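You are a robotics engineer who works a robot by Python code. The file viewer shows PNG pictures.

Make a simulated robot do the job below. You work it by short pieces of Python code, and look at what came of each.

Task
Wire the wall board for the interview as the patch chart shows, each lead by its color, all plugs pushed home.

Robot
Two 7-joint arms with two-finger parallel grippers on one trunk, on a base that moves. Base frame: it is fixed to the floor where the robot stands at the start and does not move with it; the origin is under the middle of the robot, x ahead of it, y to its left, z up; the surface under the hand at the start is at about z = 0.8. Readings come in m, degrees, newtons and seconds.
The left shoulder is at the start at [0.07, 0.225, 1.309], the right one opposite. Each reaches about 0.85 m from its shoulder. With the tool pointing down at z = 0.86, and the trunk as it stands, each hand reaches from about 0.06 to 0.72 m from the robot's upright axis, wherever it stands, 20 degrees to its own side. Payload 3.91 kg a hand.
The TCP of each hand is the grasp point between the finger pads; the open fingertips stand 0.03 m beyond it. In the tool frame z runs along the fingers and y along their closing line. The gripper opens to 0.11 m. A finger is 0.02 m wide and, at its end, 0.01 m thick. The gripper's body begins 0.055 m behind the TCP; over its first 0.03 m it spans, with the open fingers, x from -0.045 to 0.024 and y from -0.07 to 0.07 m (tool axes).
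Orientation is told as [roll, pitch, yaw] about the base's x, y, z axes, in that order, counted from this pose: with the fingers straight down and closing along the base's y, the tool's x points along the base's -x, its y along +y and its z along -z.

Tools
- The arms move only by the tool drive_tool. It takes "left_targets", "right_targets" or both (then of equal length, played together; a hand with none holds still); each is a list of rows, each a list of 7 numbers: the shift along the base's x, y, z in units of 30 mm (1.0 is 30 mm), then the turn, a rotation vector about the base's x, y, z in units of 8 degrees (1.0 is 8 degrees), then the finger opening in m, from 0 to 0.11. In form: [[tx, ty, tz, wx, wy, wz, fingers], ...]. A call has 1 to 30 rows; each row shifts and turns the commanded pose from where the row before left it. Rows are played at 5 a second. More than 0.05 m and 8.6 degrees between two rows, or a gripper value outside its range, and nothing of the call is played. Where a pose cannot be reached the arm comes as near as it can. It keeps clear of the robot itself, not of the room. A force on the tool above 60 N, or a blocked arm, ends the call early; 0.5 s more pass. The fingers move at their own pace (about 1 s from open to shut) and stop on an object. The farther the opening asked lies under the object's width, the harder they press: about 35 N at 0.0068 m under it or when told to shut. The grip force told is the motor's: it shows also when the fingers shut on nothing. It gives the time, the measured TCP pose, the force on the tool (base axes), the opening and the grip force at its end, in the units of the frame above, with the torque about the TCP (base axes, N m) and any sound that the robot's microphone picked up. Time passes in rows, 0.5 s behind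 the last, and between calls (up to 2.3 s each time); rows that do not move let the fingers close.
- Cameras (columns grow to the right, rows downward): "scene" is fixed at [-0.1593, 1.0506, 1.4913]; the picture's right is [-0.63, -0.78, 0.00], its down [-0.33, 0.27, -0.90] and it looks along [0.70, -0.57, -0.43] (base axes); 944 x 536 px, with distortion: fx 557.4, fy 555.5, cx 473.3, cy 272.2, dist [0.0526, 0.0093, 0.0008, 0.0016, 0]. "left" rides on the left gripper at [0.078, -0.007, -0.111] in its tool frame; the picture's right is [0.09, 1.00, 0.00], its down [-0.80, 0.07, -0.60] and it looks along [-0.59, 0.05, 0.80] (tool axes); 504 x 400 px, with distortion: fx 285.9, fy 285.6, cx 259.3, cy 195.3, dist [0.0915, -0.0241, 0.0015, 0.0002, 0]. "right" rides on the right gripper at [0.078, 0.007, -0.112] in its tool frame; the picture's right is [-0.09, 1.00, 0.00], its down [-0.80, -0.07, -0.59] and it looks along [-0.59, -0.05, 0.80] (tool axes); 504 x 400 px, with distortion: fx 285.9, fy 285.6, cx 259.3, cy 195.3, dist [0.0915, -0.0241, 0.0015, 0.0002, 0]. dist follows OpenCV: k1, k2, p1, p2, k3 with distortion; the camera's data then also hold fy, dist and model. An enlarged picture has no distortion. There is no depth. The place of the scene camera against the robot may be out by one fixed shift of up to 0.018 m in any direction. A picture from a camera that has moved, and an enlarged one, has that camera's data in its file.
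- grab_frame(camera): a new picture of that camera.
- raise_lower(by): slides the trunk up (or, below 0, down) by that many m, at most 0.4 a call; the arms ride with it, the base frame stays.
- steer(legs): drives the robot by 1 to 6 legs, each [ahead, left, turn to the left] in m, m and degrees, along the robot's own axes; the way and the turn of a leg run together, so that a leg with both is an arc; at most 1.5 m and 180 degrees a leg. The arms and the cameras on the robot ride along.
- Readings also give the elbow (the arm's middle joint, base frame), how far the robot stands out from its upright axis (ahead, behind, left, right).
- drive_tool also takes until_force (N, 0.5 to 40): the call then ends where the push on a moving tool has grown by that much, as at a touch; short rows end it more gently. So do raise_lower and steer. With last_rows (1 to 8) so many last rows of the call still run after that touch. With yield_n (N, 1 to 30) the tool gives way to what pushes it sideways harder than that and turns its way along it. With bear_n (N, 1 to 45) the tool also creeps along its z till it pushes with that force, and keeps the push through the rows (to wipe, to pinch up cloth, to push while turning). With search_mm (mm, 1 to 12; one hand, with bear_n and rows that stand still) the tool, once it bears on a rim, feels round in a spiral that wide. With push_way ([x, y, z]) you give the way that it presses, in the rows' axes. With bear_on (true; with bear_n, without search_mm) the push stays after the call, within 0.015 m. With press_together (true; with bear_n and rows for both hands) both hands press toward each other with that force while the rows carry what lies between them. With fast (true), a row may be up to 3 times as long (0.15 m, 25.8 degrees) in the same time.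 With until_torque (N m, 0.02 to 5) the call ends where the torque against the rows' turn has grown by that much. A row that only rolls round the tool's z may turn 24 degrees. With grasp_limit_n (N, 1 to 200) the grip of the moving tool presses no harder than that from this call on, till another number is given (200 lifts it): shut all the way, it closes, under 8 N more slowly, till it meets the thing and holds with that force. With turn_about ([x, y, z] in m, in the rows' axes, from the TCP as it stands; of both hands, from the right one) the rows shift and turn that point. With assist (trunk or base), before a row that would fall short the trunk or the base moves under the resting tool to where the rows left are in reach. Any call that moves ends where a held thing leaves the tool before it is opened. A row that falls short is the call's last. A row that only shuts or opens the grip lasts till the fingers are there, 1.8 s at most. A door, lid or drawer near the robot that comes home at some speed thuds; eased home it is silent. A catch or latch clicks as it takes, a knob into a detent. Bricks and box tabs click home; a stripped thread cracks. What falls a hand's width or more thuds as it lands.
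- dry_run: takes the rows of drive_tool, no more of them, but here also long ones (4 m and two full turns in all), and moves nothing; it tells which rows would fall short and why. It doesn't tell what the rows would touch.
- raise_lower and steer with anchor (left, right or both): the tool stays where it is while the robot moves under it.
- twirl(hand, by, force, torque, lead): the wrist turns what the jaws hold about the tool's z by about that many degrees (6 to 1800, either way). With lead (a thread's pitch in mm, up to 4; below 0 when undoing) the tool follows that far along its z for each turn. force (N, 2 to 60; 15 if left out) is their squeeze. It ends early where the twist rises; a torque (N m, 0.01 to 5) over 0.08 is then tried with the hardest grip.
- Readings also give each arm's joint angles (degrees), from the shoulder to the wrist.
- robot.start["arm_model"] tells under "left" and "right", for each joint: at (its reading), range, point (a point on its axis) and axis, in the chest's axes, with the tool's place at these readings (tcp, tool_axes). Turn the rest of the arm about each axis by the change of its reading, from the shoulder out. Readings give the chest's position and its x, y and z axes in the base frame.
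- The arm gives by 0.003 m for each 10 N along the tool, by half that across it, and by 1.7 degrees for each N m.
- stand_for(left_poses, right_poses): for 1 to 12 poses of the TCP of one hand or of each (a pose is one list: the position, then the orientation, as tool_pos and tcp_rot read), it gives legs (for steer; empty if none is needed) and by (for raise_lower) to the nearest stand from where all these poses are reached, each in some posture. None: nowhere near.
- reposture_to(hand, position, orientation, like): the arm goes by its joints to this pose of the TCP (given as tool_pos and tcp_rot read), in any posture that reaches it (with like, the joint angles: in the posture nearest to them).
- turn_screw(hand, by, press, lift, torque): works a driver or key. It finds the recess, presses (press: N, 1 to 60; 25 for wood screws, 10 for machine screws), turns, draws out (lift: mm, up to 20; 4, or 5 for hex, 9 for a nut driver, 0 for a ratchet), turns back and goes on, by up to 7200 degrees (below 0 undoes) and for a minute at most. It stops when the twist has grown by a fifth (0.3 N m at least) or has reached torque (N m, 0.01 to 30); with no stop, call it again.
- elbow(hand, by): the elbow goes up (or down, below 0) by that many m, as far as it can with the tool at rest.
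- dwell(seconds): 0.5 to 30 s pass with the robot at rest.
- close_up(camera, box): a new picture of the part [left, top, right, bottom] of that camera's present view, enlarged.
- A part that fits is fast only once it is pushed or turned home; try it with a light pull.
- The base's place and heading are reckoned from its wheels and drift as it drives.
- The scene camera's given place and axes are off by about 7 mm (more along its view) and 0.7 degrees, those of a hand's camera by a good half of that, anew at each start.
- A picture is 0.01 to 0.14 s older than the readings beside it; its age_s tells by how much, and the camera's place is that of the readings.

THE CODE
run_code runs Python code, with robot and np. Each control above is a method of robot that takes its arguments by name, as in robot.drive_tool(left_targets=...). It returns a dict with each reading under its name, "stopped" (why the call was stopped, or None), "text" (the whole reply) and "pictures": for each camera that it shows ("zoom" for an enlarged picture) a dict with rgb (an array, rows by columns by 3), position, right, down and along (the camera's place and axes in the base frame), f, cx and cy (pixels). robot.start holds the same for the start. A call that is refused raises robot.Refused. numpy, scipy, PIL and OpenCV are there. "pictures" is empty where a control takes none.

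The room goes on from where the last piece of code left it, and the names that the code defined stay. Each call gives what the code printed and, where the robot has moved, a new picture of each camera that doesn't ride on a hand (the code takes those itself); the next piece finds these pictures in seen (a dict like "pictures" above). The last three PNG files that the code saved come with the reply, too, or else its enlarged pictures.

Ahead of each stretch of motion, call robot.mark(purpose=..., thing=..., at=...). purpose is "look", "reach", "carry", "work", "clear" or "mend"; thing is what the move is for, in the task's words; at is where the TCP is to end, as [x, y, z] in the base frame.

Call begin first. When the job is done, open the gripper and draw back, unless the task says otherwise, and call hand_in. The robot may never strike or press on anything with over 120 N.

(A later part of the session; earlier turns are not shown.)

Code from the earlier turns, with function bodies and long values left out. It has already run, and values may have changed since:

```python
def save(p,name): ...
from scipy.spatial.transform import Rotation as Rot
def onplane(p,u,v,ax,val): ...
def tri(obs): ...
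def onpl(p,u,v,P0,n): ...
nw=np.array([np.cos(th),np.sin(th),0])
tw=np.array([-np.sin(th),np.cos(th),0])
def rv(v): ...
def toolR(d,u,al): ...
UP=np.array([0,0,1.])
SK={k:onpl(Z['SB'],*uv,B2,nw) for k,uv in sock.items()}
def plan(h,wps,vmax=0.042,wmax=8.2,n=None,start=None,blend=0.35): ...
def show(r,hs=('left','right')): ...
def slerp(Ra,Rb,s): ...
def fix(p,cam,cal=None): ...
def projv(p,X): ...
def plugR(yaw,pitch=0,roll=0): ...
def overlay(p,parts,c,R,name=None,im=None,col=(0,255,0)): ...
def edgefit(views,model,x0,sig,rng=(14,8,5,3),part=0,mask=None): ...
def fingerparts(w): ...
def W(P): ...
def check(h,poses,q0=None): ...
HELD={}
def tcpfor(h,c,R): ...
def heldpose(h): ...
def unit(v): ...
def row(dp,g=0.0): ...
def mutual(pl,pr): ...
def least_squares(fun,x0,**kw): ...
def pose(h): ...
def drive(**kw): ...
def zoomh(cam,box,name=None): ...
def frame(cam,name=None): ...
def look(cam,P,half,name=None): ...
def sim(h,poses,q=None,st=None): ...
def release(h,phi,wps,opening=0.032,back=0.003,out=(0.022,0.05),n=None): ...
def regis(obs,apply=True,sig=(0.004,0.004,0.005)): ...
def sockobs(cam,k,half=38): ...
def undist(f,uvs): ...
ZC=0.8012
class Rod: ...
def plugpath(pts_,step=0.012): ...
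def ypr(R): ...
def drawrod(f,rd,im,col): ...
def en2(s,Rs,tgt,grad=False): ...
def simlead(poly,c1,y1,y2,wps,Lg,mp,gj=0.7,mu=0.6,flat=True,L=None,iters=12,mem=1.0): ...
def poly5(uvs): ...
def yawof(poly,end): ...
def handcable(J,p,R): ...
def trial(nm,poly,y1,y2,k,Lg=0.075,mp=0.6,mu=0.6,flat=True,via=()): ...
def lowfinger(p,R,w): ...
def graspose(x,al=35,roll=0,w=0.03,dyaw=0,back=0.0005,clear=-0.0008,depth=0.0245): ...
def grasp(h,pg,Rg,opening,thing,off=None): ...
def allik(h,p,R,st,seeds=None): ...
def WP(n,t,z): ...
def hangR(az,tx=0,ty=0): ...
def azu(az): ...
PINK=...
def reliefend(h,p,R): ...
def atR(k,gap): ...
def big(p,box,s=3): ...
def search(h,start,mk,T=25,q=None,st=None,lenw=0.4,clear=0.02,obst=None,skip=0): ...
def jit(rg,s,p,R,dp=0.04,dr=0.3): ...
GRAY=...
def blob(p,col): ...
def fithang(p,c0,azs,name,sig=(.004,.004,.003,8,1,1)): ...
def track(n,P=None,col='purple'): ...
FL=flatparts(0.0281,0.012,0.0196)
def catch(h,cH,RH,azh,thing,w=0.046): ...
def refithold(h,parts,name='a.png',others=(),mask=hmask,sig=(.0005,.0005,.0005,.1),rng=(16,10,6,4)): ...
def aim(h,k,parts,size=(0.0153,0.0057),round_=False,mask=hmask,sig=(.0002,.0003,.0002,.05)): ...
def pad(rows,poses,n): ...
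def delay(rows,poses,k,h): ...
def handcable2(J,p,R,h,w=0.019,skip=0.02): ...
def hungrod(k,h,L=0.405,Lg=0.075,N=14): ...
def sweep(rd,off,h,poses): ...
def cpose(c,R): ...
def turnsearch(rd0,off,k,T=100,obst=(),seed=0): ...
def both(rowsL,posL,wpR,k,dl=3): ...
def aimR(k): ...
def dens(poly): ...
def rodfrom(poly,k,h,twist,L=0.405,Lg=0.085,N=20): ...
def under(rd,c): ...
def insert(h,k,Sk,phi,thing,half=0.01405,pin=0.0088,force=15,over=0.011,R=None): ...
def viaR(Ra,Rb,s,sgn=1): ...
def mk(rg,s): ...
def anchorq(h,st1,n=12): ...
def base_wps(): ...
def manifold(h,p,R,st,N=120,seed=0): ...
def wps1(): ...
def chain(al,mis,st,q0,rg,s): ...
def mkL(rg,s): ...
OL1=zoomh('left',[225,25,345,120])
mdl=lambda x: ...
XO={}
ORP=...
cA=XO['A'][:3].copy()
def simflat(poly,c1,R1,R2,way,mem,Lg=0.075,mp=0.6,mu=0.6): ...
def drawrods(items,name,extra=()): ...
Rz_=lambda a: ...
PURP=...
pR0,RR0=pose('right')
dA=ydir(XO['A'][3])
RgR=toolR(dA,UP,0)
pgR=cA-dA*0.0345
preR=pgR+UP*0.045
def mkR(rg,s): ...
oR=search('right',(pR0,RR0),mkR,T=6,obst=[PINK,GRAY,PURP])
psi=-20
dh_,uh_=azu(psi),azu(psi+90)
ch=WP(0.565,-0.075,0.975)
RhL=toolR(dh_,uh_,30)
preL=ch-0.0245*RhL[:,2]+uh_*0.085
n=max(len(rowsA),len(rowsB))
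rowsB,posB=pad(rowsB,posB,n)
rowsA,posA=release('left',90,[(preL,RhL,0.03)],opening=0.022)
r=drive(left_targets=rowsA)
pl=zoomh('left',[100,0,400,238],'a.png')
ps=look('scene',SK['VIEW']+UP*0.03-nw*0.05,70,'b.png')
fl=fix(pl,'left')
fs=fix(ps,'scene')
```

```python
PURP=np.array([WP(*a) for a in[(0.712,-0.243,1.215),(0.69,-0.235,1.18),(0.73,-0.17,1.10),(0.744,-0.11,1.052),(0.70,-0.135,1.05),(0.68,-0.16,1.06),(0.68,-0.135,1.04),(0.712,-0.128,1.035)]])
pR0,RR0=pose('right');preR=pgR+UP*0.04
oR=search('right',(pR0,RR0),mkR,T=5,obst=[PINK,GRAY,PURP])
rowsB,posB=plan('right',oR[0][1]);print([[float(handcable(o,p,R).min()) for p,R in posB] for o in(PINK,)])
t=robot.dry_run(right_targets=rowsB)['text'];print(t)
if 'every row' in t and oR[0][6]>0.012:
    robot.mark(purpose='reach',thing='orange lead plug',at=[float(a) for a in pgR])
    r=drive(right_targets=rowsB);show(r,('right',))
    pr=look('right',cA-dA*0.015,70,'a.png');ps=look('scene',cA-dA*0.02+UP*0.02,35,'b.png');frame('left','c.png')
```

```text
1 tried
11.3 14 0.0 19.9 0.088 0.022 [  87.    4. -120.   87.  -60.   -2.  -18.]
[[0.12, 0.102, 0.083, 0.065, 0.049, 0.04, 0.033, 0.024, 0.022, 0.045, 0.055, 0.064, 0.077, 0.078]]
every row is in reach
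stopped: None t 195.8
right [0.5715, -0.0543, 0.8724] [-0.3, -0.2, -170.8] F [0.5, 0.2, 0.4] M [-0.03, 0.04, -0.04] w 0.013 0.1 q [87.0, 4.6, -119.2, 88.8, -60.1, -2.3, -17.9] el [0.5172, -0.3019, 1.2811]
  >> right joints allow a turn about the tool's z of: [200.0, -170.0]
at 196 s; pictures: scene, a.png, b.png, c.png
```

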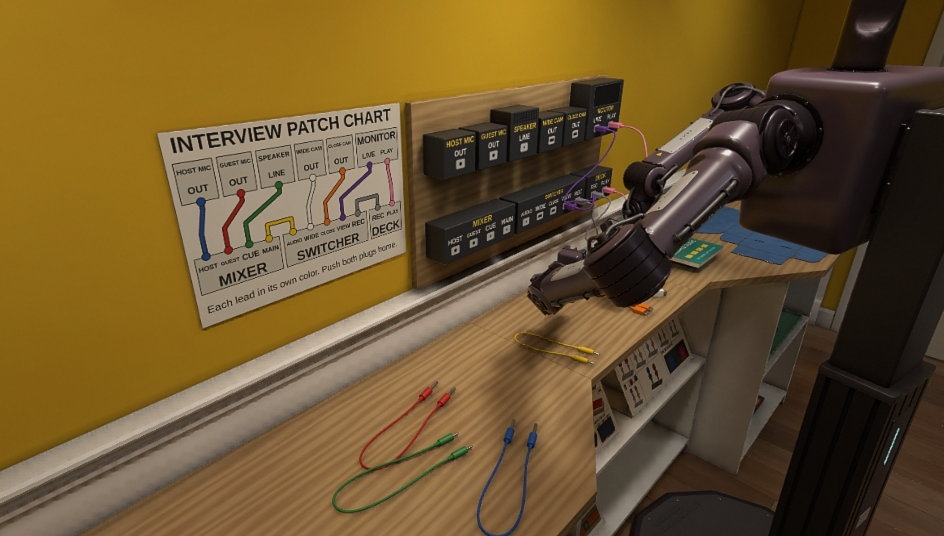

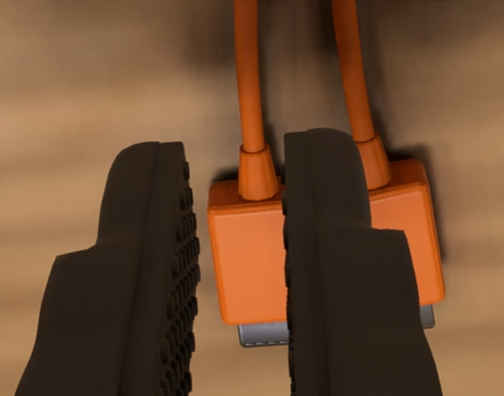

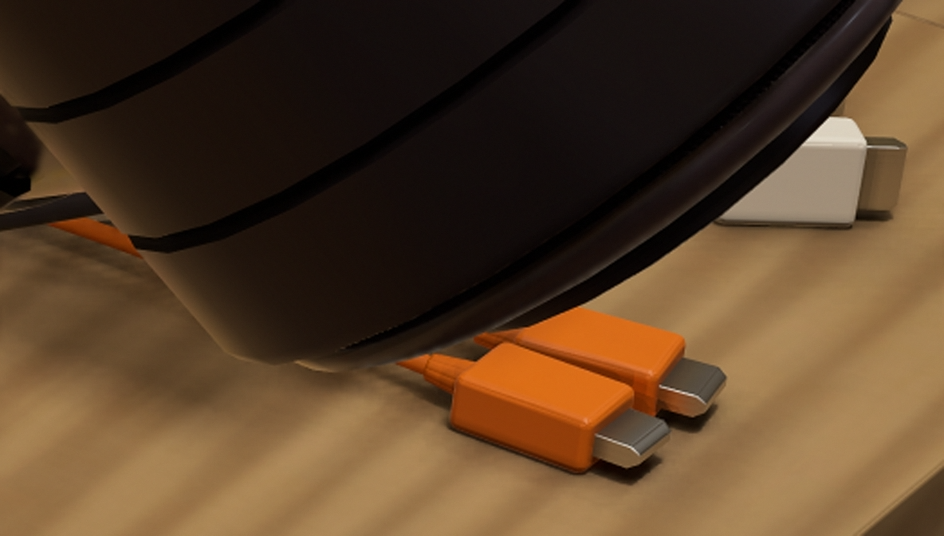

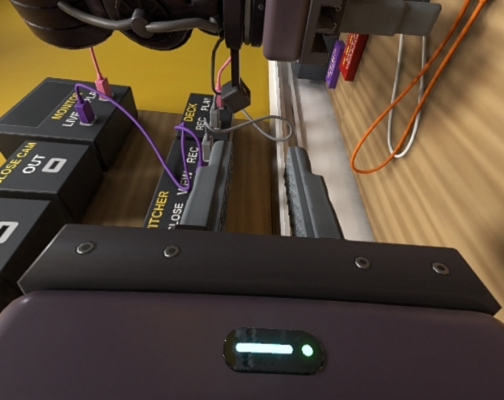

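```python
fr=fix(pr,'right');tp,tR=pose('right')
for nm,uv,z in(('A relief end',(255,149),.8075),('A rear top edge mid',(254,207),.8135),('A cable',(250,100),.807),('A cable',(246,40),.8065),('B relief end',(369,143),.8075),('B cable',(353,80),.807),('B cable',(345,20),.807)):
    X=onplane(fr,*uv,2,z);print(nm,W(X).round(4),(tR.T@(X-tp)).round(4))
for nm,uv in(('L tip inner',(184,143)),('L tip outer',(112,165)),('R tip inner',(285,134)),('R tip outer',(358,150))):
    X=onpl(fr,*uv,tp+tR[:,0]*0.01,tR[:,0]);print(nm,(tR.T@(X-tp)).round(4))
x,e,n=edgefit([fr,fix(OL1,'left')],lambda x:(FL,x[:3],plugR(*x[3:])),XO['A'],np.array([.002,.002,.002,2,2,2]),rng=(8,5,3)); print(W(x[:3]),x[3:],e); overlay(fr,FL,x[:3],plugR(*x[3:]),'a.png')
```

```text
A relief end [ 0.5457 -0.1474  0.8075] [-0.0099  0.0015  0.0648]
A rear top edge mid [ 0.537  -0.1465  0.8135] [-0.0186  0.0005  0.0589]
A cable [ 0.5551 -0.1473  0.807 ] [-0.0005  0.0014  0.0653]
A cable [ 0.5659 -0.1475  0.8065] [0.0104 0.0017 0.0657]
B relief end [ 0.5451 -0.1682  0.8075] [-0.0105  0.0223  0.0647]
B cable [ 0.5573 -0.1657  0.807 ] [0.0017 0.0198 0.0652]
B cable [ 0.5682 -0.1646  0.807 ] [0.0126 0.0188 0.0652]
L tip inner [ 0.01   -0.0071  0.0284]
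L tip outer [ 0.01   -0.017   0.0233]
R tip inner [0.01   0.0075 0.0287]
R tip outer [0.01   0.0174 0.0219]
[ 0.5239 -0.1455  0.8081] [-169.472     5.3377   91.4542] 0.41421713792378095
at 196 s; pictures: a.png
```

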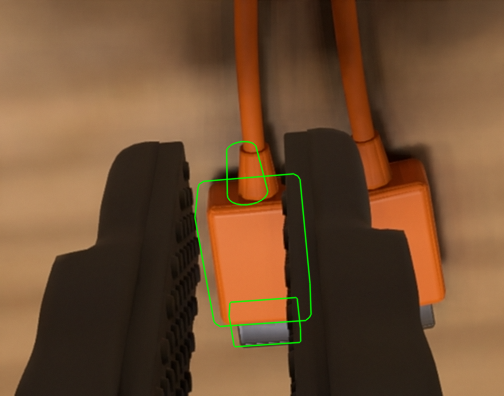

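```python
RgR=toolR(dA,UP,0);pgR=tp+tR@np.array([0.0006,0.0006,0.065]);pgR[2]=ZC+0.0298
rows,_=plan('right',[(pgR+UP*0.022,RgR,0.009),(pgR,RgR,0.009)],n=6);
for r_ in rows:r_[6]=0.009
print(np.round(rows,2))
robot.mark(purpose='reach',thing='orange lead plug',at=[float(a) for a in pgR])
r=drive(right_targets=rows+[row([0,0,0],0.0)]);show(r,('right',))
pr=look('right',cA-dA*0.015,70,'a.png');zoomh('left',[380,0,504,98],'b.png')
```

```text
[[ 0.   -0.   -0.15 -0.01 -0.01  0.    0.01]
 [ 0.01 -0.   -0.31 -0.01 -0.02  0.    0.01]
 [ 0.   -0.   -0.31 -0.01 -0.01  0.    0.01]
 [ 0.   -0.   -0.31 -0.   -0.    0.    0.01]
 [ 0.    0.   -0.2  -0.    0.    0.    0.01]
 [ 0.    0.   -0.09 -0.    0.    0.    0.01]]
stopped: None t 197.9
right [0.5712, -0.0562, 0.8309] [-0.2, 0.2, -170.9] F [-0.4, 0.5, 0.5] M [0.01, -0.03, 0.01] w 0.0023 34.7 q [82.1, 2.6, -122.2, 83.3, -56.5, -4.6, -20.5] el [0.5175, -0.2947, 1.2536]
  >> right joints allow a turn about the tool's z of: [210.0, -170.0]
at 198 s; pictures: scene, a.png, b.png
```

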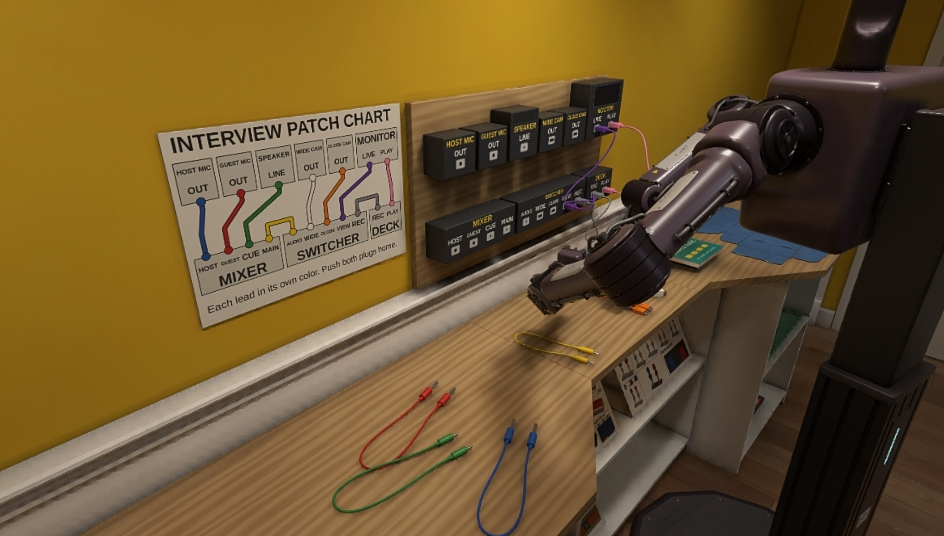

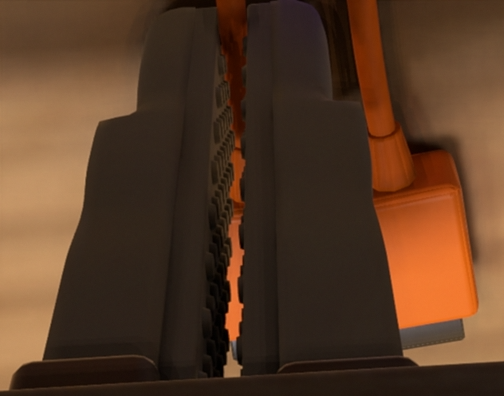

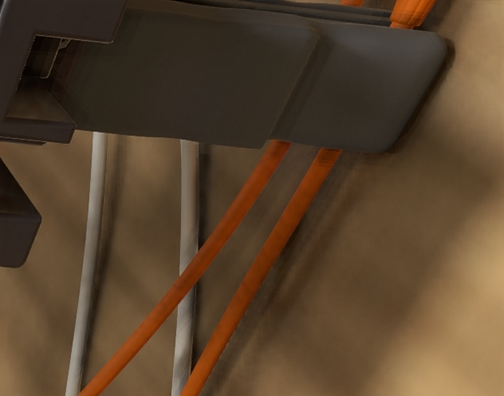

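```python
pR0,RR0=pose('right');cA=pR0+RR0@np.array([-0.0345,0,0]);cA[2]=ZC+0.0062
Rfl=np.c_[dA,np.cross(np.cross(UP,dA),dA),np.cross(UP,dA)]  # z = plug's left side
HELD['right']=(RR0.T@(cA-pR0),RR0.T@Rfl)
Rh=np.c_[dh_,np.cross(uh_,dh_),uh_];phR,RhR=tcpfor('right',ch,Rh);tot=np.degrees(Rot.from_matrix(RhR@RR0.T).as_rotvec())[2];print(tot,W(phR))
def mkR(rg,s):
    a=jit(rg,s,pR0+UP*0.04+tw*0.012,Rz_(tot*0.15)@RR0,0.003,0.03);b=jit(rg,s,WP(0.54,-0.105,0.935),Rz_(tot*0.55)@RR0,0.012,0.15)
    return [(a[0],a[1],0.0),(b[0],b[1],0.0),(phR,RhR,0.0)]
oR=search('right',(pR0,RR0),mkR,T=6,obst=[PINK,GRAY,PURP])
rowsB,posB=plan('right',oR[0][1]);mutual([pose('left')]*len(posB),posB)
print(robot.dry_run(right_targets=rowsB)['text'])
```

```text
159.87689695070128 [ 0.5326 -0.0632  0.9986]
53 tried
-1.5 22 0.0004 8.7 0.089 0.043 [ 121.  -14. -127.   99.  -41.   24. -148.]
-1.9 22 0.0004 8.5 0.088 0.04 [ 122.  -14. -127.   99.  -41.   24. -148.]
-1.9 22 0.0004 8.4 0.089 0.041 [ 122.  -15. -127.   99.  -41.   24. -148.]
between arms [0.09 0.08 0.08 0.07 0.05 0.03 0.02 0.03 0.04 0.04 0.06 0.06 0.06 0.06 0.05 0.06 0.06 0.07 0.07 0.07 0.07 0.07]
every row is in reach
at 198 s; pictures: scene
```

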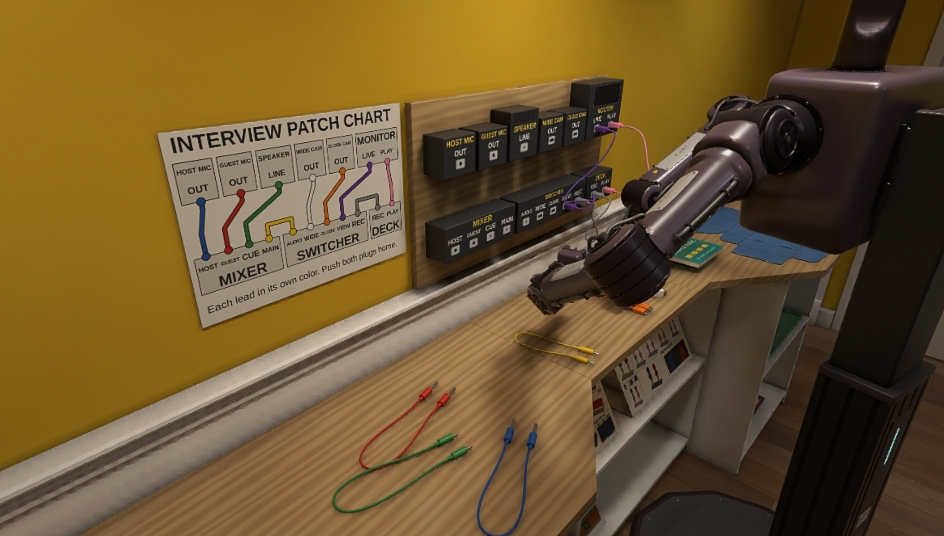

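```python
def boxpts(lo,hi,h=0.008):
    g=[np.linspace(a,b,max(2,int(np.ceil((b-a)/h))+1)) for a,b in zip(lo,hi)];P=np.array(np.meshgrid(*g)).reshape(3,-1).T
    return P[((np.abs(P-lo)<1e-9)|(np.abs(P-hi)<1e-9)).any(1)]
HB=np.vstack([boxpts(np.array([-.045,-.07,-.105]),np.array([.024,.07,-.055])),boxpts(np.array([.04,-.028,-.145]),np.array([.108,.028,-.098])),boxpts(np.array([-.042,-.042,-.24]),np.array([.042,.042,-.105]),0.012)])
def handpts(p,R,w):
    F=[boxpts(np.array([-.0105,w/2,-.055]),np.array([.0105,w/2+.011,.03]),0.005)];F.append(F[0]*[1,-1,1])
    return np.vstack([HB]+F)@R.T+p
from scipy.spatial import cKDTree
def gap(pl,pr,wl=0.03,wr=0.004): return [round(float(cKDTree(handpts(*a,wl)).query(handpts(*b,wr))[0].min()),3) for a,b in zip(pl,pr)]
w_=[(pR0+UP*0.04+tw*0.008,Rz_(tot*0.15)@RR0,0.0),(WP(0.535,-0.135,0.945),Rz_(tot*0.58)@RR0,0.0),(phR,RhR,0.0)]
rowsB,posB=plan('right',w_);print(gap([pose('left')]*len(posB),posB));Q,e,m=sim('right',posB);print(e,m.min(),[min(float(handcable(o,p,R).min()) for p,R in posB) for o in(PINK,GRAY,PURP)])
phL=ch-0.0245*RhL[:,2];print('at handover',gap([(phL,RhL)],[(phR,RhR)],0.026))
print(robot.dry_run(right_targets=rowsB)['text'])
```

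```text
[0.073, 0.071, 0.072, 0.073, 0.058, 0.045, 0.035, 0.03, 0.036, 0.04, 0.042, 0.048, 0.06, 0.074, 0.063, 0.051, 0.044, 0.045, 0.047, 0.049, 0.051, 0.053]
0.00021614098613457477 8.245922451514625 [0.081, 0.05, 0.041]
at handover [0.004]
every row is in reach
at 198 s; pictures: scene
```

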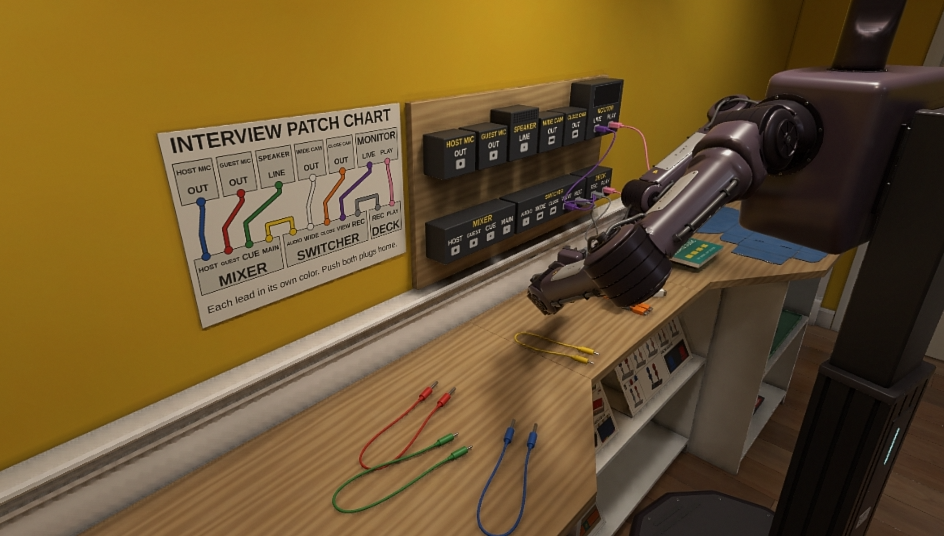

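```python
robot.mark(purpose='carry',thing='orange lead plug',at=[float(a) for a in phR])
r=drive(right_targets=rowsB);show(r,('right',))
frame('left','a.png');frame('right','b.png');look('scene',WP(0.56,-0.13,0.87),80,'c.png')
```

```text
stopped: None t 203.3
right [0.5353, 0.0246, 0.9987] [-0.2, 0.1, -11.1] F [-0.2, 0.2, 0.0] M [-0.02, 0.01, -0.03] w 0.0023 34.6 q [120.4, -13.8, -125.6, 99.5, -43.1, 22.8, -148.7] el [0.4783, -0.2038, 1.4435]
  >> right joints allow a turn about the tool's z of: [340.0, -20.0]
at 203 s; pictures: scene, a.png, b.png, c.png
```

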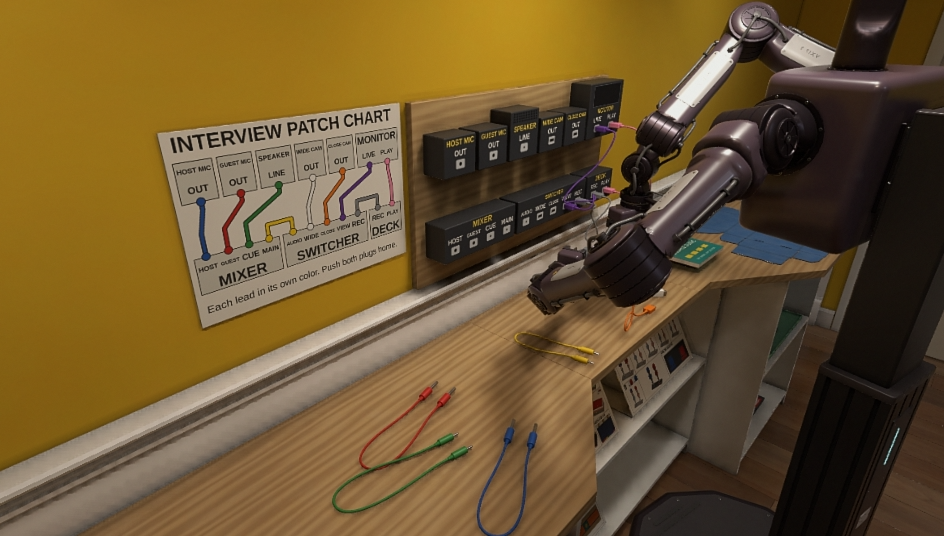

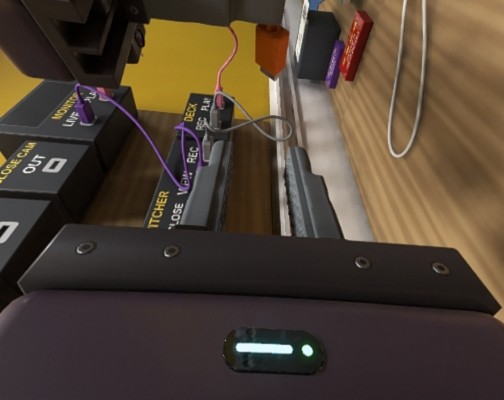

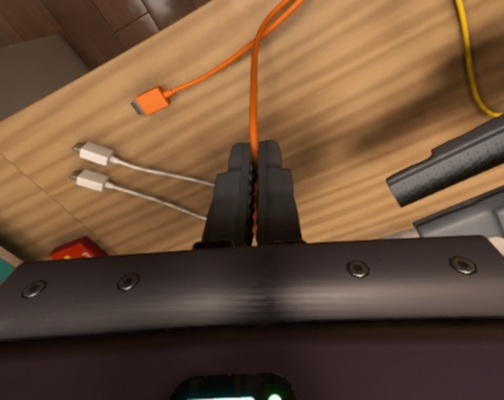

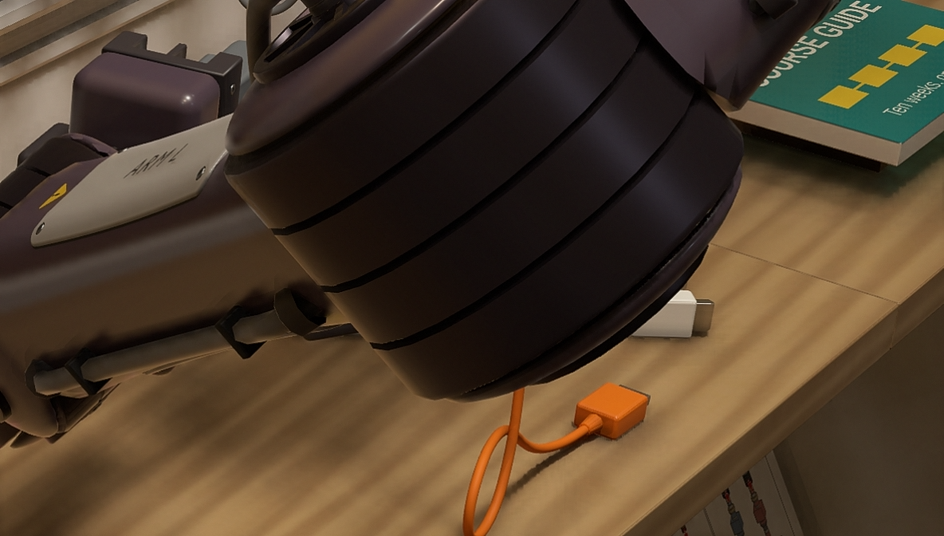

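```python
c,R=heldpose('right');pl=look('left',c,45);fl=fix(pl,'left');save(pl,'b.png');pr=zoomh('right',[205,130,305,260],'c.png')
G_=c-R[:,0]*0.0245
def mdl(x):
    R2=R@rv(np.radians([0,x[4],x[5]]))@rv(np.radians([x[3],0,0]));return FL,G_+x[:3]+R2[:,0]*0.0245,R2
res=[]
for ro in(-60,-40,-20,0,20,40,60):
    x,e,n=edgefit([fl],mdl,np.array([0,0,0,ro,0,0.]),np.array([.001,.001,.001,10,4,6]),rng=(20,14,8,5,3));print(ro,W(x[:3]).round(4),x[3:].round(1),round(e,2),n);res.append((e,x))
x=min(res,key=lambda a:a[0])[1];overlay(fl,*mdl(x),'a.png');
```

```text
-60 [ 0.0014 -0.0182 -0.0017] [-73.4 -41.6  -0.7] 0.34 18
-40 [ 0.0017 -0.0176 -0.0014] [-28.7 -21.    3.7] 0.48 28
-20 [ 0.0049 -0.0111 -0.0015] [-25.6  -0.5   2.8] 0.39 30
0 [-0.0066  0.0009  0.0013] [ -4.2 -13.2   2.6] 0.2 23
20 [-0.0066  0.001   0.0008] [  6.1 -14.9   3. ] 0.39 27
40 [-0.0023  0.0004 -0.0005] [ 35.4 -11.8  -4.5] 0.43 14
60 [-0.0002 -0.0003 -0.006 ] [ 70.2  -7.4 -10.2] 0.7 25
at 203 s; pictures: b.png, c.png, a.png
```

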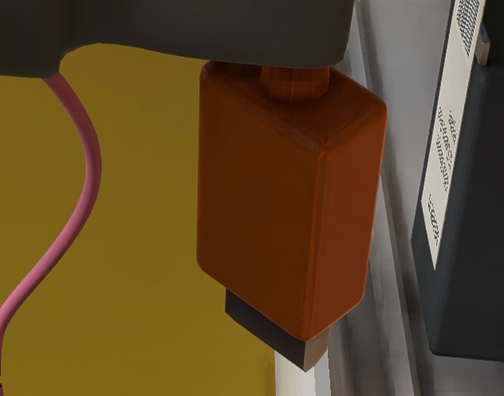

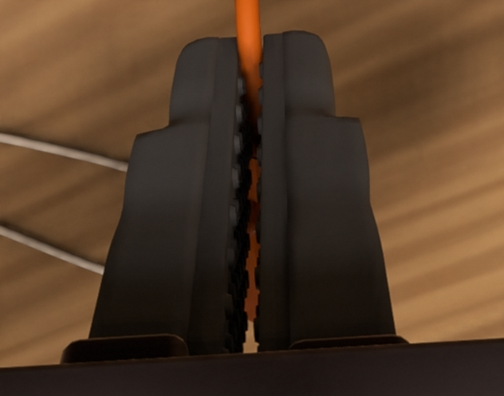

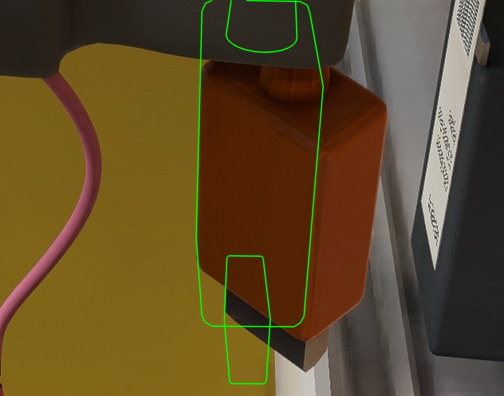

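```python
k=0.0004;a_,b_,c_=0.014-k,0.006-k,0.0098-k
P3=np.array([[-a_,-b_,-c_],[-a_,-b_,c_],[-a_,b_,c_],[a_,-b_,-c_],[a_,-b_,c_],[a_,b_,c_]]);UV=np.array([(202,66),(322,148),(386,104),(198,268),(305,340),(363,299)],float)
def rs(x):
    _,cc,R2=mdl(x);return np.r_[(projv(fl,P3@R2.T+cc)-UV).ravel(),(R[:,2]@x[:3])/0.0005]
sol=least_squares(rs,np.array([0,0,0,-35,0,0.]),x_scale=[.001]*3+[3]*3);print(R.T@sol.x[:3],sol.x[3:],np.abs(sol.fun).max())
x,e,n=edgefit([fl],mdl,sol.x,np.array([.0005,.0005,.0005,2,2,2]),rng=(6,4,3),mask=lambda p,V,m:m[1]>72);print(R.T@x[:3],x[3:],e,n);overlay(fl,*mdl(x),'a.png')
_,cP,RP=mdl(x);print(W(cP),[W(v).round(3) for v in RP.T]);overlay(fix(pr,'right'),*mdl(x),'b.png');
```

```text
[ 0.0002  0.0029 -0.0021] [-47.6175  -1.084    3.1052] 4.407362200604894
[ 0.0019  0.003  -0.0038] [-48.1397  -0.6218   3.1115] 0.4100095268549163 49
[ 0.5656 -0.0774  0.9703] [array([ 0.941, -0.332, -0.055]), array([-0.283, -0.69 , -0.666]), array([ 0.183,  0.643, -0.743])]
at 203 s; pictures: a.png, b.png
```

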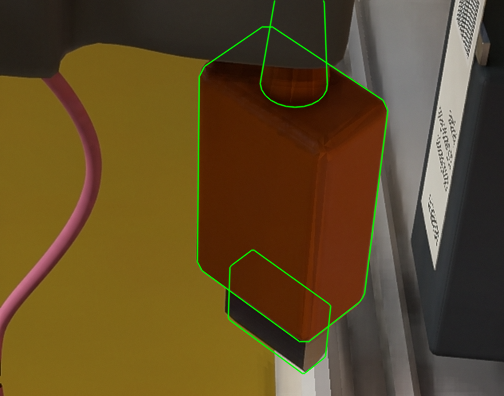

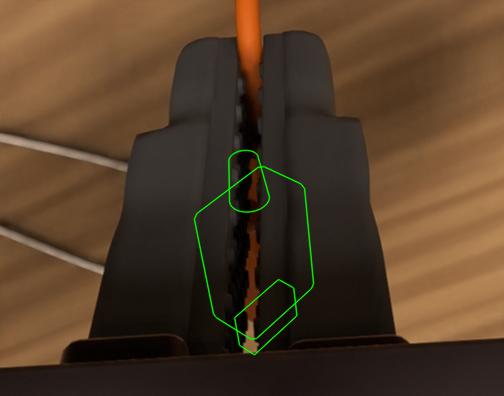

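```python
o_=fl['position'];sft=-(R[:,2]@x[:3])/(unit(cP-o_)@R[:,2]);cP=cP+unit(cP-o_)*sft;print(sft,W(cP))
pR0,RR0=pose('right');HELD['right']=(RR0.T@(cP-pR0),RR0.T@RP)
psi=-18;dh_,uh_=azu(psi),azu(psi+90);Rh=np.c_[dh_,np.cross(uh_,dh_),uh_];ch=WP(0.575,-0.07,0.985)
phR,RhR=tcpfor('right',ch,Rh);RhL=toolR(dh_,uh_,30);phL=ch-0.0245*RhL[:,2];preL=phL+uh_*0.04-dh_*0.004
rowsB,posB=plan('right',[(phR,RhR,0.0)],wmax=7.5);rowsA,posA=plan('left',[(preL,RhL,0.028)],n=len(rowsB))
print(len(rowsB),gap(posA,posB),gap([(phL,RhL)],[(phR,RhR)],0.026),[min(float(handcable(o,p,R).min()) for p,R in posB) for o in(PINK,GRAY,PURP)]);Q,e,m=sim('right',posB);print(e,m.min(),np.degrees(Q[-1]).round())
t=robot.dry_run(left_targets=rowsA,right_targets=rowsB)['text'];print(t)
if 'every row' in t:
    robot.mark(purpose='reach',thing='orange lead plug',at=[float(a) for a in phL])
    r=drive(left_targets=rowsA,right_targets=rowsB);show(r)
    c,R=heldpose('right');pl=look('left',c,45);fl=fix(pl,'left');G_=c-R[:,0]*0.0245
    x,e,n=edgefit([fl],mdl,np.zeros(6),np.array([.001,.001,.001,8,2,3]),rng=(14,8,5,3));print(R.T@x[:3],x[3:],e,n);overlay(fl,*mdl(x),'a.png');frame('left','b.png');frame('right','c.png')
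```

```text
-0.004947311102049554 [ 0.5639 -0.0728  0.9705]
9 [0.056, 0.056, 0.05, 0.044, 0.04, 0.034, 0.029, 0.025, 0.024] [0.006] [0.093, 0.146, 0.132]
0.0022496796876472136 0.0 [ 115.   12. -147.  120.   12.  -10. -172.]
every row is in reach
stopped: None t 205.6
left [0.5728, 0.0875, 0.985] [-90.1, 0.3, 21.1] F [0.7, 0.5, -0.7] M [-0.02, -0.04, 0.0] w 0.0289 0.1 q [-15.6, 63.8, -25.7, 109.1, -7.8, 41.4, 126.7] el [0.2378, 0.4351, 1.1655]
right [0.5426, 0.0081, 1.0034] [48.1, -1.4, -11.5] F [-0.9, -0.2, 0.2] M [0.0, 0.01, 0.01] w 0.0028 35.6 q [115.3, 13.1, -146.6, 120.5, 12.0, -10.4, -172.5] el [0.4923, -0.3451, 1.4165]
  >> left joints allow a turn about the tool's z of: [310.0, -70.0] | right joints allow a turn about the tool's z of: [360.0, 0.0]
[0.001  0.001  0.0004] [-5.1466  4.4708 -0.8441] 0.638719009473059 22
at 206 s; pictures: scene, a.png, b.png, c.png
```

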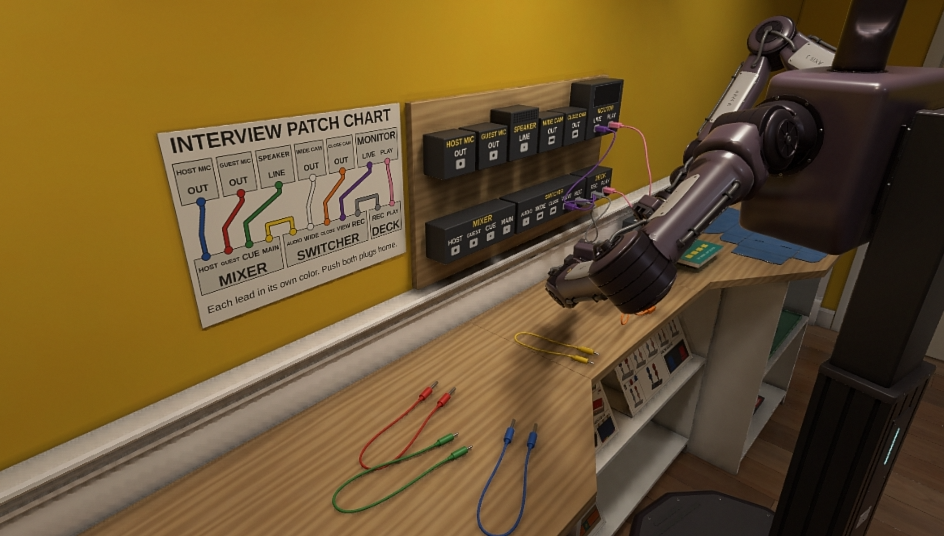

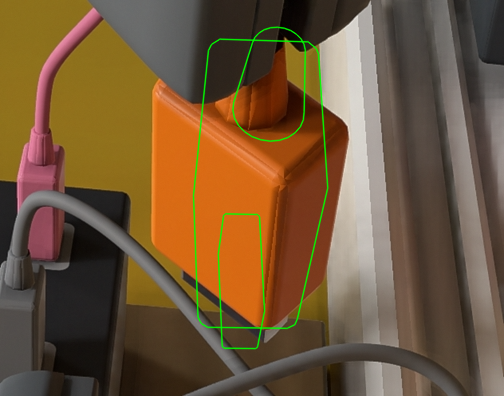

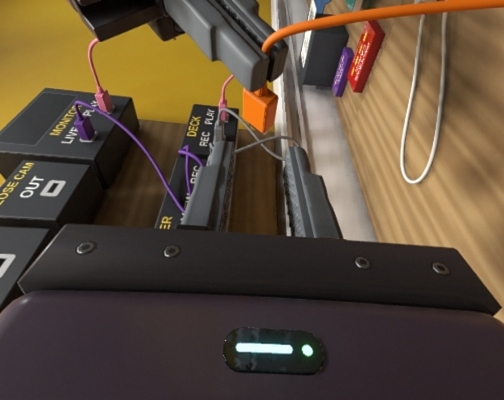

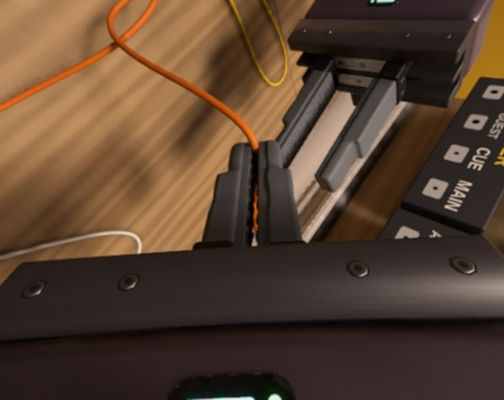

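```python
UV=np.array([(155,85),(281,182),(347,128),(154,246),(267,333),(326,283)],float)
def rs(x):
    _,cc,R2=mdl(x);return np.r_[(projv(fl,P3@R2.T+cc)-UV).ravel(),x[:3]/0.001]
sol=least_squares(rs,np.array([0,0,0,-40,0,0.]),x_scale=[.001]*3+[3]*3);print(R.T@sol.x[:3],sol.x[3:],np.abs(sol.fun).max())
x,e,n=edgefit([fl],mdl,sol.x,np.array([.0002,.0002,.0002,2,2,2]),rng=(6,4,3),mask=lambda p,V,m:m[1]>90);print(R.T@x[:3],x[3:],e,n);overlay(fl,*mdl(x),'a.png')
_,cP,RP=mdl(x);print(W(cP),[W(v).round(3) for v in RP.T])
pR0,RR0=pose('right');print('relief end in right tool',RR0.T@(cP-RP[:,0]*0.0235-pR0))
```

```text
[ 0.0032 -0.0012 -0.0034] [-49.0567   0.4416   1.9982] 3.8360942788989147
[ 0.0035 -0.0013 -0.0033] [-50.3015   1.3666   1.7272] 0.4344633756300464 43
[ 0.5773 -0.075   0.986 ] [array([ 0.943, -0.331, -0.031]), array([-0.273, -0.72 , -0.638]), array([ 0.189,  0.61 , -0.77 ])]
relief end in right tool [-0.0135 -0.0012  0.0231]
at 206 s; pictures: a.png
```

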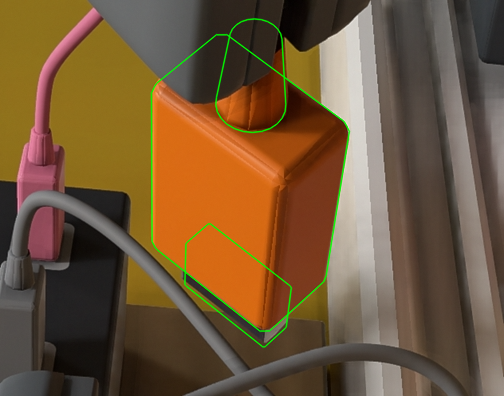

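```python
c,R=heldpose('right');pR0,RR0=pose('right')
psi=-42;dh_,uh_=azu(psi),azu(psi+90);Rh=np.c_[dh_,np.cross(uh_,dh_),uh_];ch=WP(0.565,-0.08,1.0)
phR,RhR=tcpfor('right',ch,Rh)
def leftat(c,d,u,roll,al=30):
    u2=rv(d*np.radians(roll))@u;R=toolR(d,u2,al);return c-0.0245*R[:,2],R,u2
for ro in(-15,-22,-30):
    phL,RhL,u2=leftat(ch,dh_,uh_,ro);preL=phL+u2*0.035-dh_*0.003
    rowsB,posB=plan('right',[(phR,RhR,0.0)],n=6);rowsA,posA=plan('left',[(preL,RhL,0.03)],n=6)
    Q,e,m=sim('left',posA+[(phL,RhL)]);print(ro,W(u2).round(2),e,m.min(),np.degrees(Q[-1]).round(),gap(posA,posB),gap([(phL,RhL)],[(phR,RhR)],0.026),np.linalg.norm(np.array(rowsA)[:,3:6],axis=1).max()*8);check('left',posA+[(phL,RhL)])
print([min(float(handcable(o,p,R).min()) for p,R in posB) for o in(PINK,GRAY,PURP)]);Q,e,m=sim('right',posB);print(e,m.min(),np.degrees(Q[-1]).round())
```

```text
-15 [ 0.65  0.72 -0.26] 0.0004053354156849892 38.17741808743005 [ 15.  52. -47.  90. -33.  63. 122.] [0.023, 0.021, 0.02, 0.02, 0.021, 0.021] [0.005] 6.329395768215536
clear {} q end [ 15.  52. -46.  91. -33.  63. 122.]
-22 [ 0.62  0.69 -0.37] 0.00039107046867925543 38.605598569764666 [ 14.  49. -46.  87. -31.  68. 125.] [0.023, 0.021, 0.02, 0.02, 0.021, 0.022] [0.006] 7.269493171298143
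clear {} q end [ 14.  49. -46.  87. -31.  68. 125.]
-30 [ 0.58  0.64 -0.5 ] 0.0003488180927794899 35.24159275645615 [ 12.  45. -45.  84. -30.  74. 128.] [0.023, 0.02, 0.02, 0.021, 0.022, 0.023] [0.006] 8.568883619635091
clear {('hand', 'counter'): (0.033, 5)} q end [ 12.  45. -45.  84. -29.  74. 129.]
[0.1, 0.152, 0.137]
0.00039804137855450666 0.9655724131743713 [ 115.   10. -137.  128.   -5.  -37. -146.]
at 206 s; pictures: none, as the robot has not moved
```

```python
phL,RhL,u2=leftat(ch,dh_,uh_,-22);preL=phL+u2*0.035-dh_*0.003
rowsB,posB=plan('right',[(phR,RhR,0.0)],n=6);rowsA,posA=plan('left',[(preL,RhL,0.03)],n=6)
t=robot.dry_run(left_targets=rowsA,right_targets=rowsB)['text'];print(t)
if 'every row' in t:
    robot.mark(purpose='reach',thing='orange lead plug',at=[float(a) for a in phL])
    r=drive(left_targets=rowsA,right_targets=rowsB);show(r)
    c,R=heldpose('right');pl=look('left',c,45);fl=fix(pl,'left');G_=c-R[:,0]*0.0245;res=[]
    for ro in(-60,-45,-30,-15):
        x,e,n=edgefit([fl],mdl,np.array([0,0,0,ro,1,2.]),np.array([.0007,.0007,.0007,8,2,3]),rng=(14,8,5,3),mask=lambda p,V,m:V[0]>-0.012);print(R.T@x[:3],x[3:],e,n);res.append((e,x))
    x=min(res,key=lambda a:a[0])[1];overlay(fl,*mdl(x),'a.png');frame('left','b.png');frame('right','c.png')
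```

```text
every row is in reach
stopped: None t 207.4
left [0.5851, 0.0633, 0.9796] [-109.7, 10.8, -4.8] F [0.5, -1.0, -0.6] M [0.03, 0.04, -0.02] w 0.03 0.0 q [17.3, 50.0, -49.6, 81.6, -31.7, 74.2, 123.6] el [0.3299, 0.387, 1.1125]
right [0.5304, 0.0116, 1.0174] [48.5, -1.6, -35.3] F [0.2, -0.5, -0.3] M [-0.01, 0.01, -0.01] w 0.0028 35.4 q [114.3, 10.8, -137.2, 129.1, -4.6, -38.6, -147.6] el [0.4954, -0.338, 1.4146]
  >> left joints allow a turn about the tool's z of: [360.0, -80.0] | right joints allow a turn about the tool's z of: [360.0, -40.0]
[ 0.0028 -0.0012 -0.0031] [-53.079    1.1805   1.5667] 0.09878765630014547 39
[ 0.0028 -0.0012 -0.0031] [-53.1364   1.2008   1.5307] 0.03744280421917506 39
[0.0002 0.0009 0.    ] [-39.9396  -0.3104   1.7943] 0.24223152891773145 21
[-0.0001 -0.0031 -0.    ] [-6.913   2.4763  8.0681] 0.7413805529129573 12
at 207 s; pictures: scene, a.png, b.png, c.png
```

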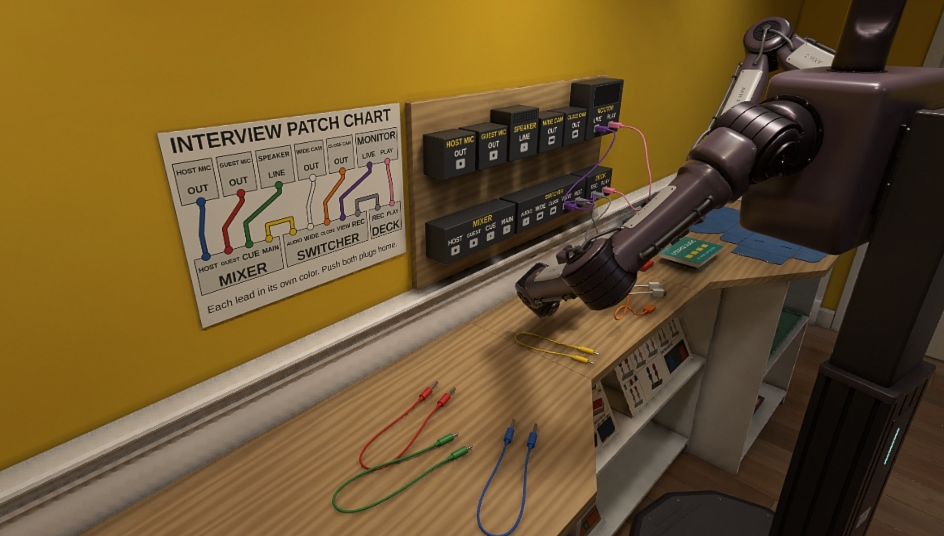

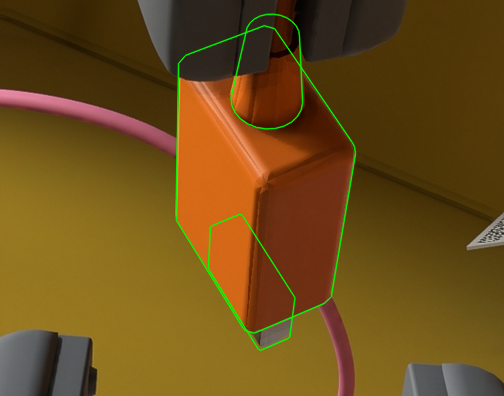

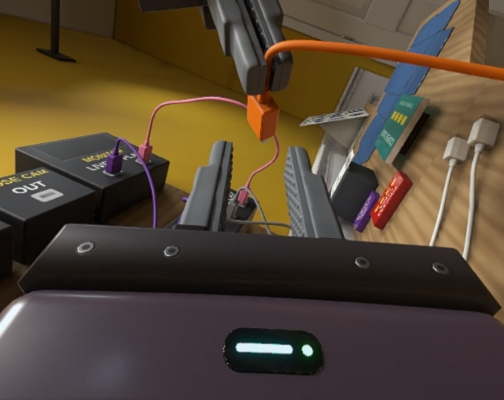

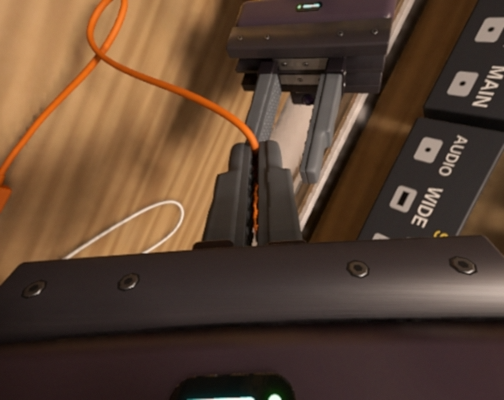

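```python
pR0,RR0=pose('right');im=overlay(fl,*mdl(x));overlay(fl,fingerparts(0.0035),pR0,RR0,'a.png',im,(255,0,0))
for psi,zz,ro in((-25,1.04,-43),(-30,1.045,-45),(-20,1.05,-46)):
    dh_,uh_=azu(psi),azu(psi+90);Rh=np.c_[dh_,np.cross(uh_,dh_),uh_];ch=WP(0.58,-0.075,zz)
    phR,RhR=tcpfor('right',ch,Rh)
    phL,RhL,u2=leftat(ch,dh_,uh_,ro);preL=phL+u2*0.033-dh_*0.003
    rowsB,posB=plan('right',[(phR,RhR,0.0)],n=6);rowsA,posA=plan('left',[(preL,RhL,0.03)],n=6)
    Q,e,m=sim('left',posA+[(phL,RhL)]);print(psi,ro,e,m.min(),np.degrees(Q[-1]).round(),gap(posA,posB),gap([(phL,RhL)],[(phR,RhR)],0.026),np.linalg.norm(np.array(rowsA)[:,3:6],axis=1).max()*8);check('left',posA+[(phL,RhL)])
    Q,e,m=sim('right',posB);print('   right',e,m.min(),np.degrees(Q[-1]).round(),[min(float(handcable(o,p,R).min()) for p,R in posB) for o in(PINK,GRAY,PURP)])
```

```text
-25 -43 2.9059476825154902e-05 37.43302848670227 [-10.  32. -21.  94. -24.  65. 135.] [0.022, 0.022, 0.022, 0.022, 0.023, 0.023] [0.007] 5.996305935867427
clear {('hand', 'counter'): (0.032, 5)} q end [-11.  32. -21.  94. -24.  65. 135.]
   right 9.19219306882042e-05 6.555173254993717 [ 123.   17. -140.  126.    3.  -14. -161.] [0.117, 0.163, 0.146]
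-30 -45 1.716271750504674e-05 35.82311184735083 [ -7.  33. -22.  92. -28.  69. 136.] [0.022, 0.022, 0.022, 0.023, 0.023, 0.023] [0.007] 5.754033748942516
clear {('hand', 'counter'): (0.031, 5)} q end [ -7.  33. -22.  92. -28.  68. 136.]
   right 0.000297374206108276 9.255505414243503 [ 123.   16. -138.  128.   -1.  -19. -156.] [0.129, 0.172, 0.153]
-20 -46 7.085836626919574e-05 37.044805829572375 [-15.  28. -18.  97. -21.  63. 135.] [0.022, 0.021, 0.022, 0.023, 0.023, 0.023] [0.007] 7.231465141658142
clear {('hand', 'counter'): (0.033, 5)} q end [-15.  28. -18.  97. -21.  63. 135.]
   right 0.00013417021205328034 5.5312996601830875 [ 125.   18. -141.  125.    5.   -7. -165.] [0.109, 0.157, 0.143]
at 207 s; pictures: a.png
```

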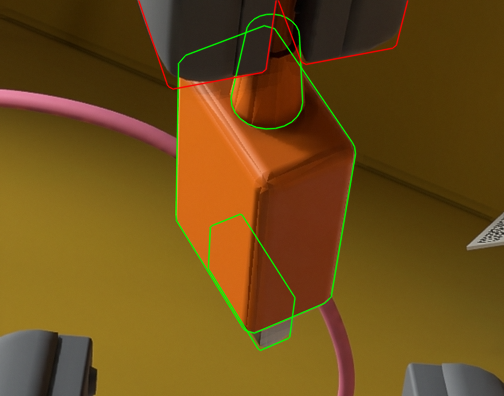

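```python
psi,zz,ro=-25,1.047,-46
dh_,uh_=azu(psi),azu(psi+90);Rh=np.c_[dh_,np.cross(uh_,dh_),uh_];ch=WP(0.575,-0.078,zz)
phR,RhR=tcpfor('right',ch,Rh);phL,RhL,u2=leftat(ch,dh_,uh_,ro);preL=phL+u2*0.028-dh_*0.002
rowsB,posB=plan('right',[(phR,RhR,0.0)],n=6);rowsA,posA=plan('left',[(preL,RhL,0.028)],n=6)
check('left',posA+[(phL,RhL)]);print(gap(posA,posB))
t=robot.dry_run(left_targets=rowsA,right_targets=rowsB)['text'];print(t)
if 'every row' in t:
    robot.mark(purpose='reach',thing='orange lead plug',at=[float(a) for a in phL])
    r=drive(left_targets=rowsA,right_targets=rowsB);show(r)
    c,R=heldpose('right');pl=look('left',c,45);fl=fix(pl,'left');G_=c-R[:,0]*0.0245;res=[]
    for ro in(-70,-55,-40):
        x,e,n=edgefit([fl],mdl,np.array([0,0,0,ro,1,2.]),np.array([.0007,.0007,.0007,8,2,3]),rng=(14,8,5,3),mask=lambda p,V,m:V[0]>-0.012);print(R.T@x[:3],x[3:],e,n);res.append((e,x))
    x=min(res,key=lambda a:a[0])[1];overlay(fl,*mdl(x),'a.png');frame('left','b.png');frame('right','c.png')
```

```text
clear {('hand', 'counter'): (0.034, 5)} q end [-12.  30. -20.  95. -24.  66. 136.]
[0.022, 0.021, 0.02, 0.02, 0.02, 0.02]
every row is in reach
stopped: None t 209.2
left [0.5767, 0.0519, 1.0102] [-131.8, 21.0, 5.8] F [0.2, 0.1, 0.5] M [-0.02, -0.01, 0.0] w 0.028 0.1 q [-10.4, 32.0, -21.0, 89.7, -24.8, 70.9, 134.3] el [0.2247, 0.3217, 1.0493]
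right [0.5419, 0.0044, 1.0657] [47.6, -1.1, -18.7] F [1.1, 0.6, 0.0] M [-0.02, 0.02, 0.02] w 0.0028 34.8 q [124.3, 18.0, -140.3, 128.2, 2.3, -13.9, -160.8] el [0.4639, -0.3741, 1.4587]
  >> left joints allow a turn about the tool's z of: [360.0, -70.0] | right joints allow a turn about the tool's z of: [360.0, -10.0]
[ 0.0014 -0.0014 -0.002 ] [-55.607    1.5454   0.9203] 0.3161205627161763 42
[ 0.0017 -0.0016 -0.0023] [-55.6717   1.2662   1.1153] 0.2072434233104461 42
[ 0.0005 -0.002   0.0003] [-39.6601   6.6412   4.9669] 0.44763579692419253 39
at 209 s; pictures: scene, a.png, b.png, c.png
```

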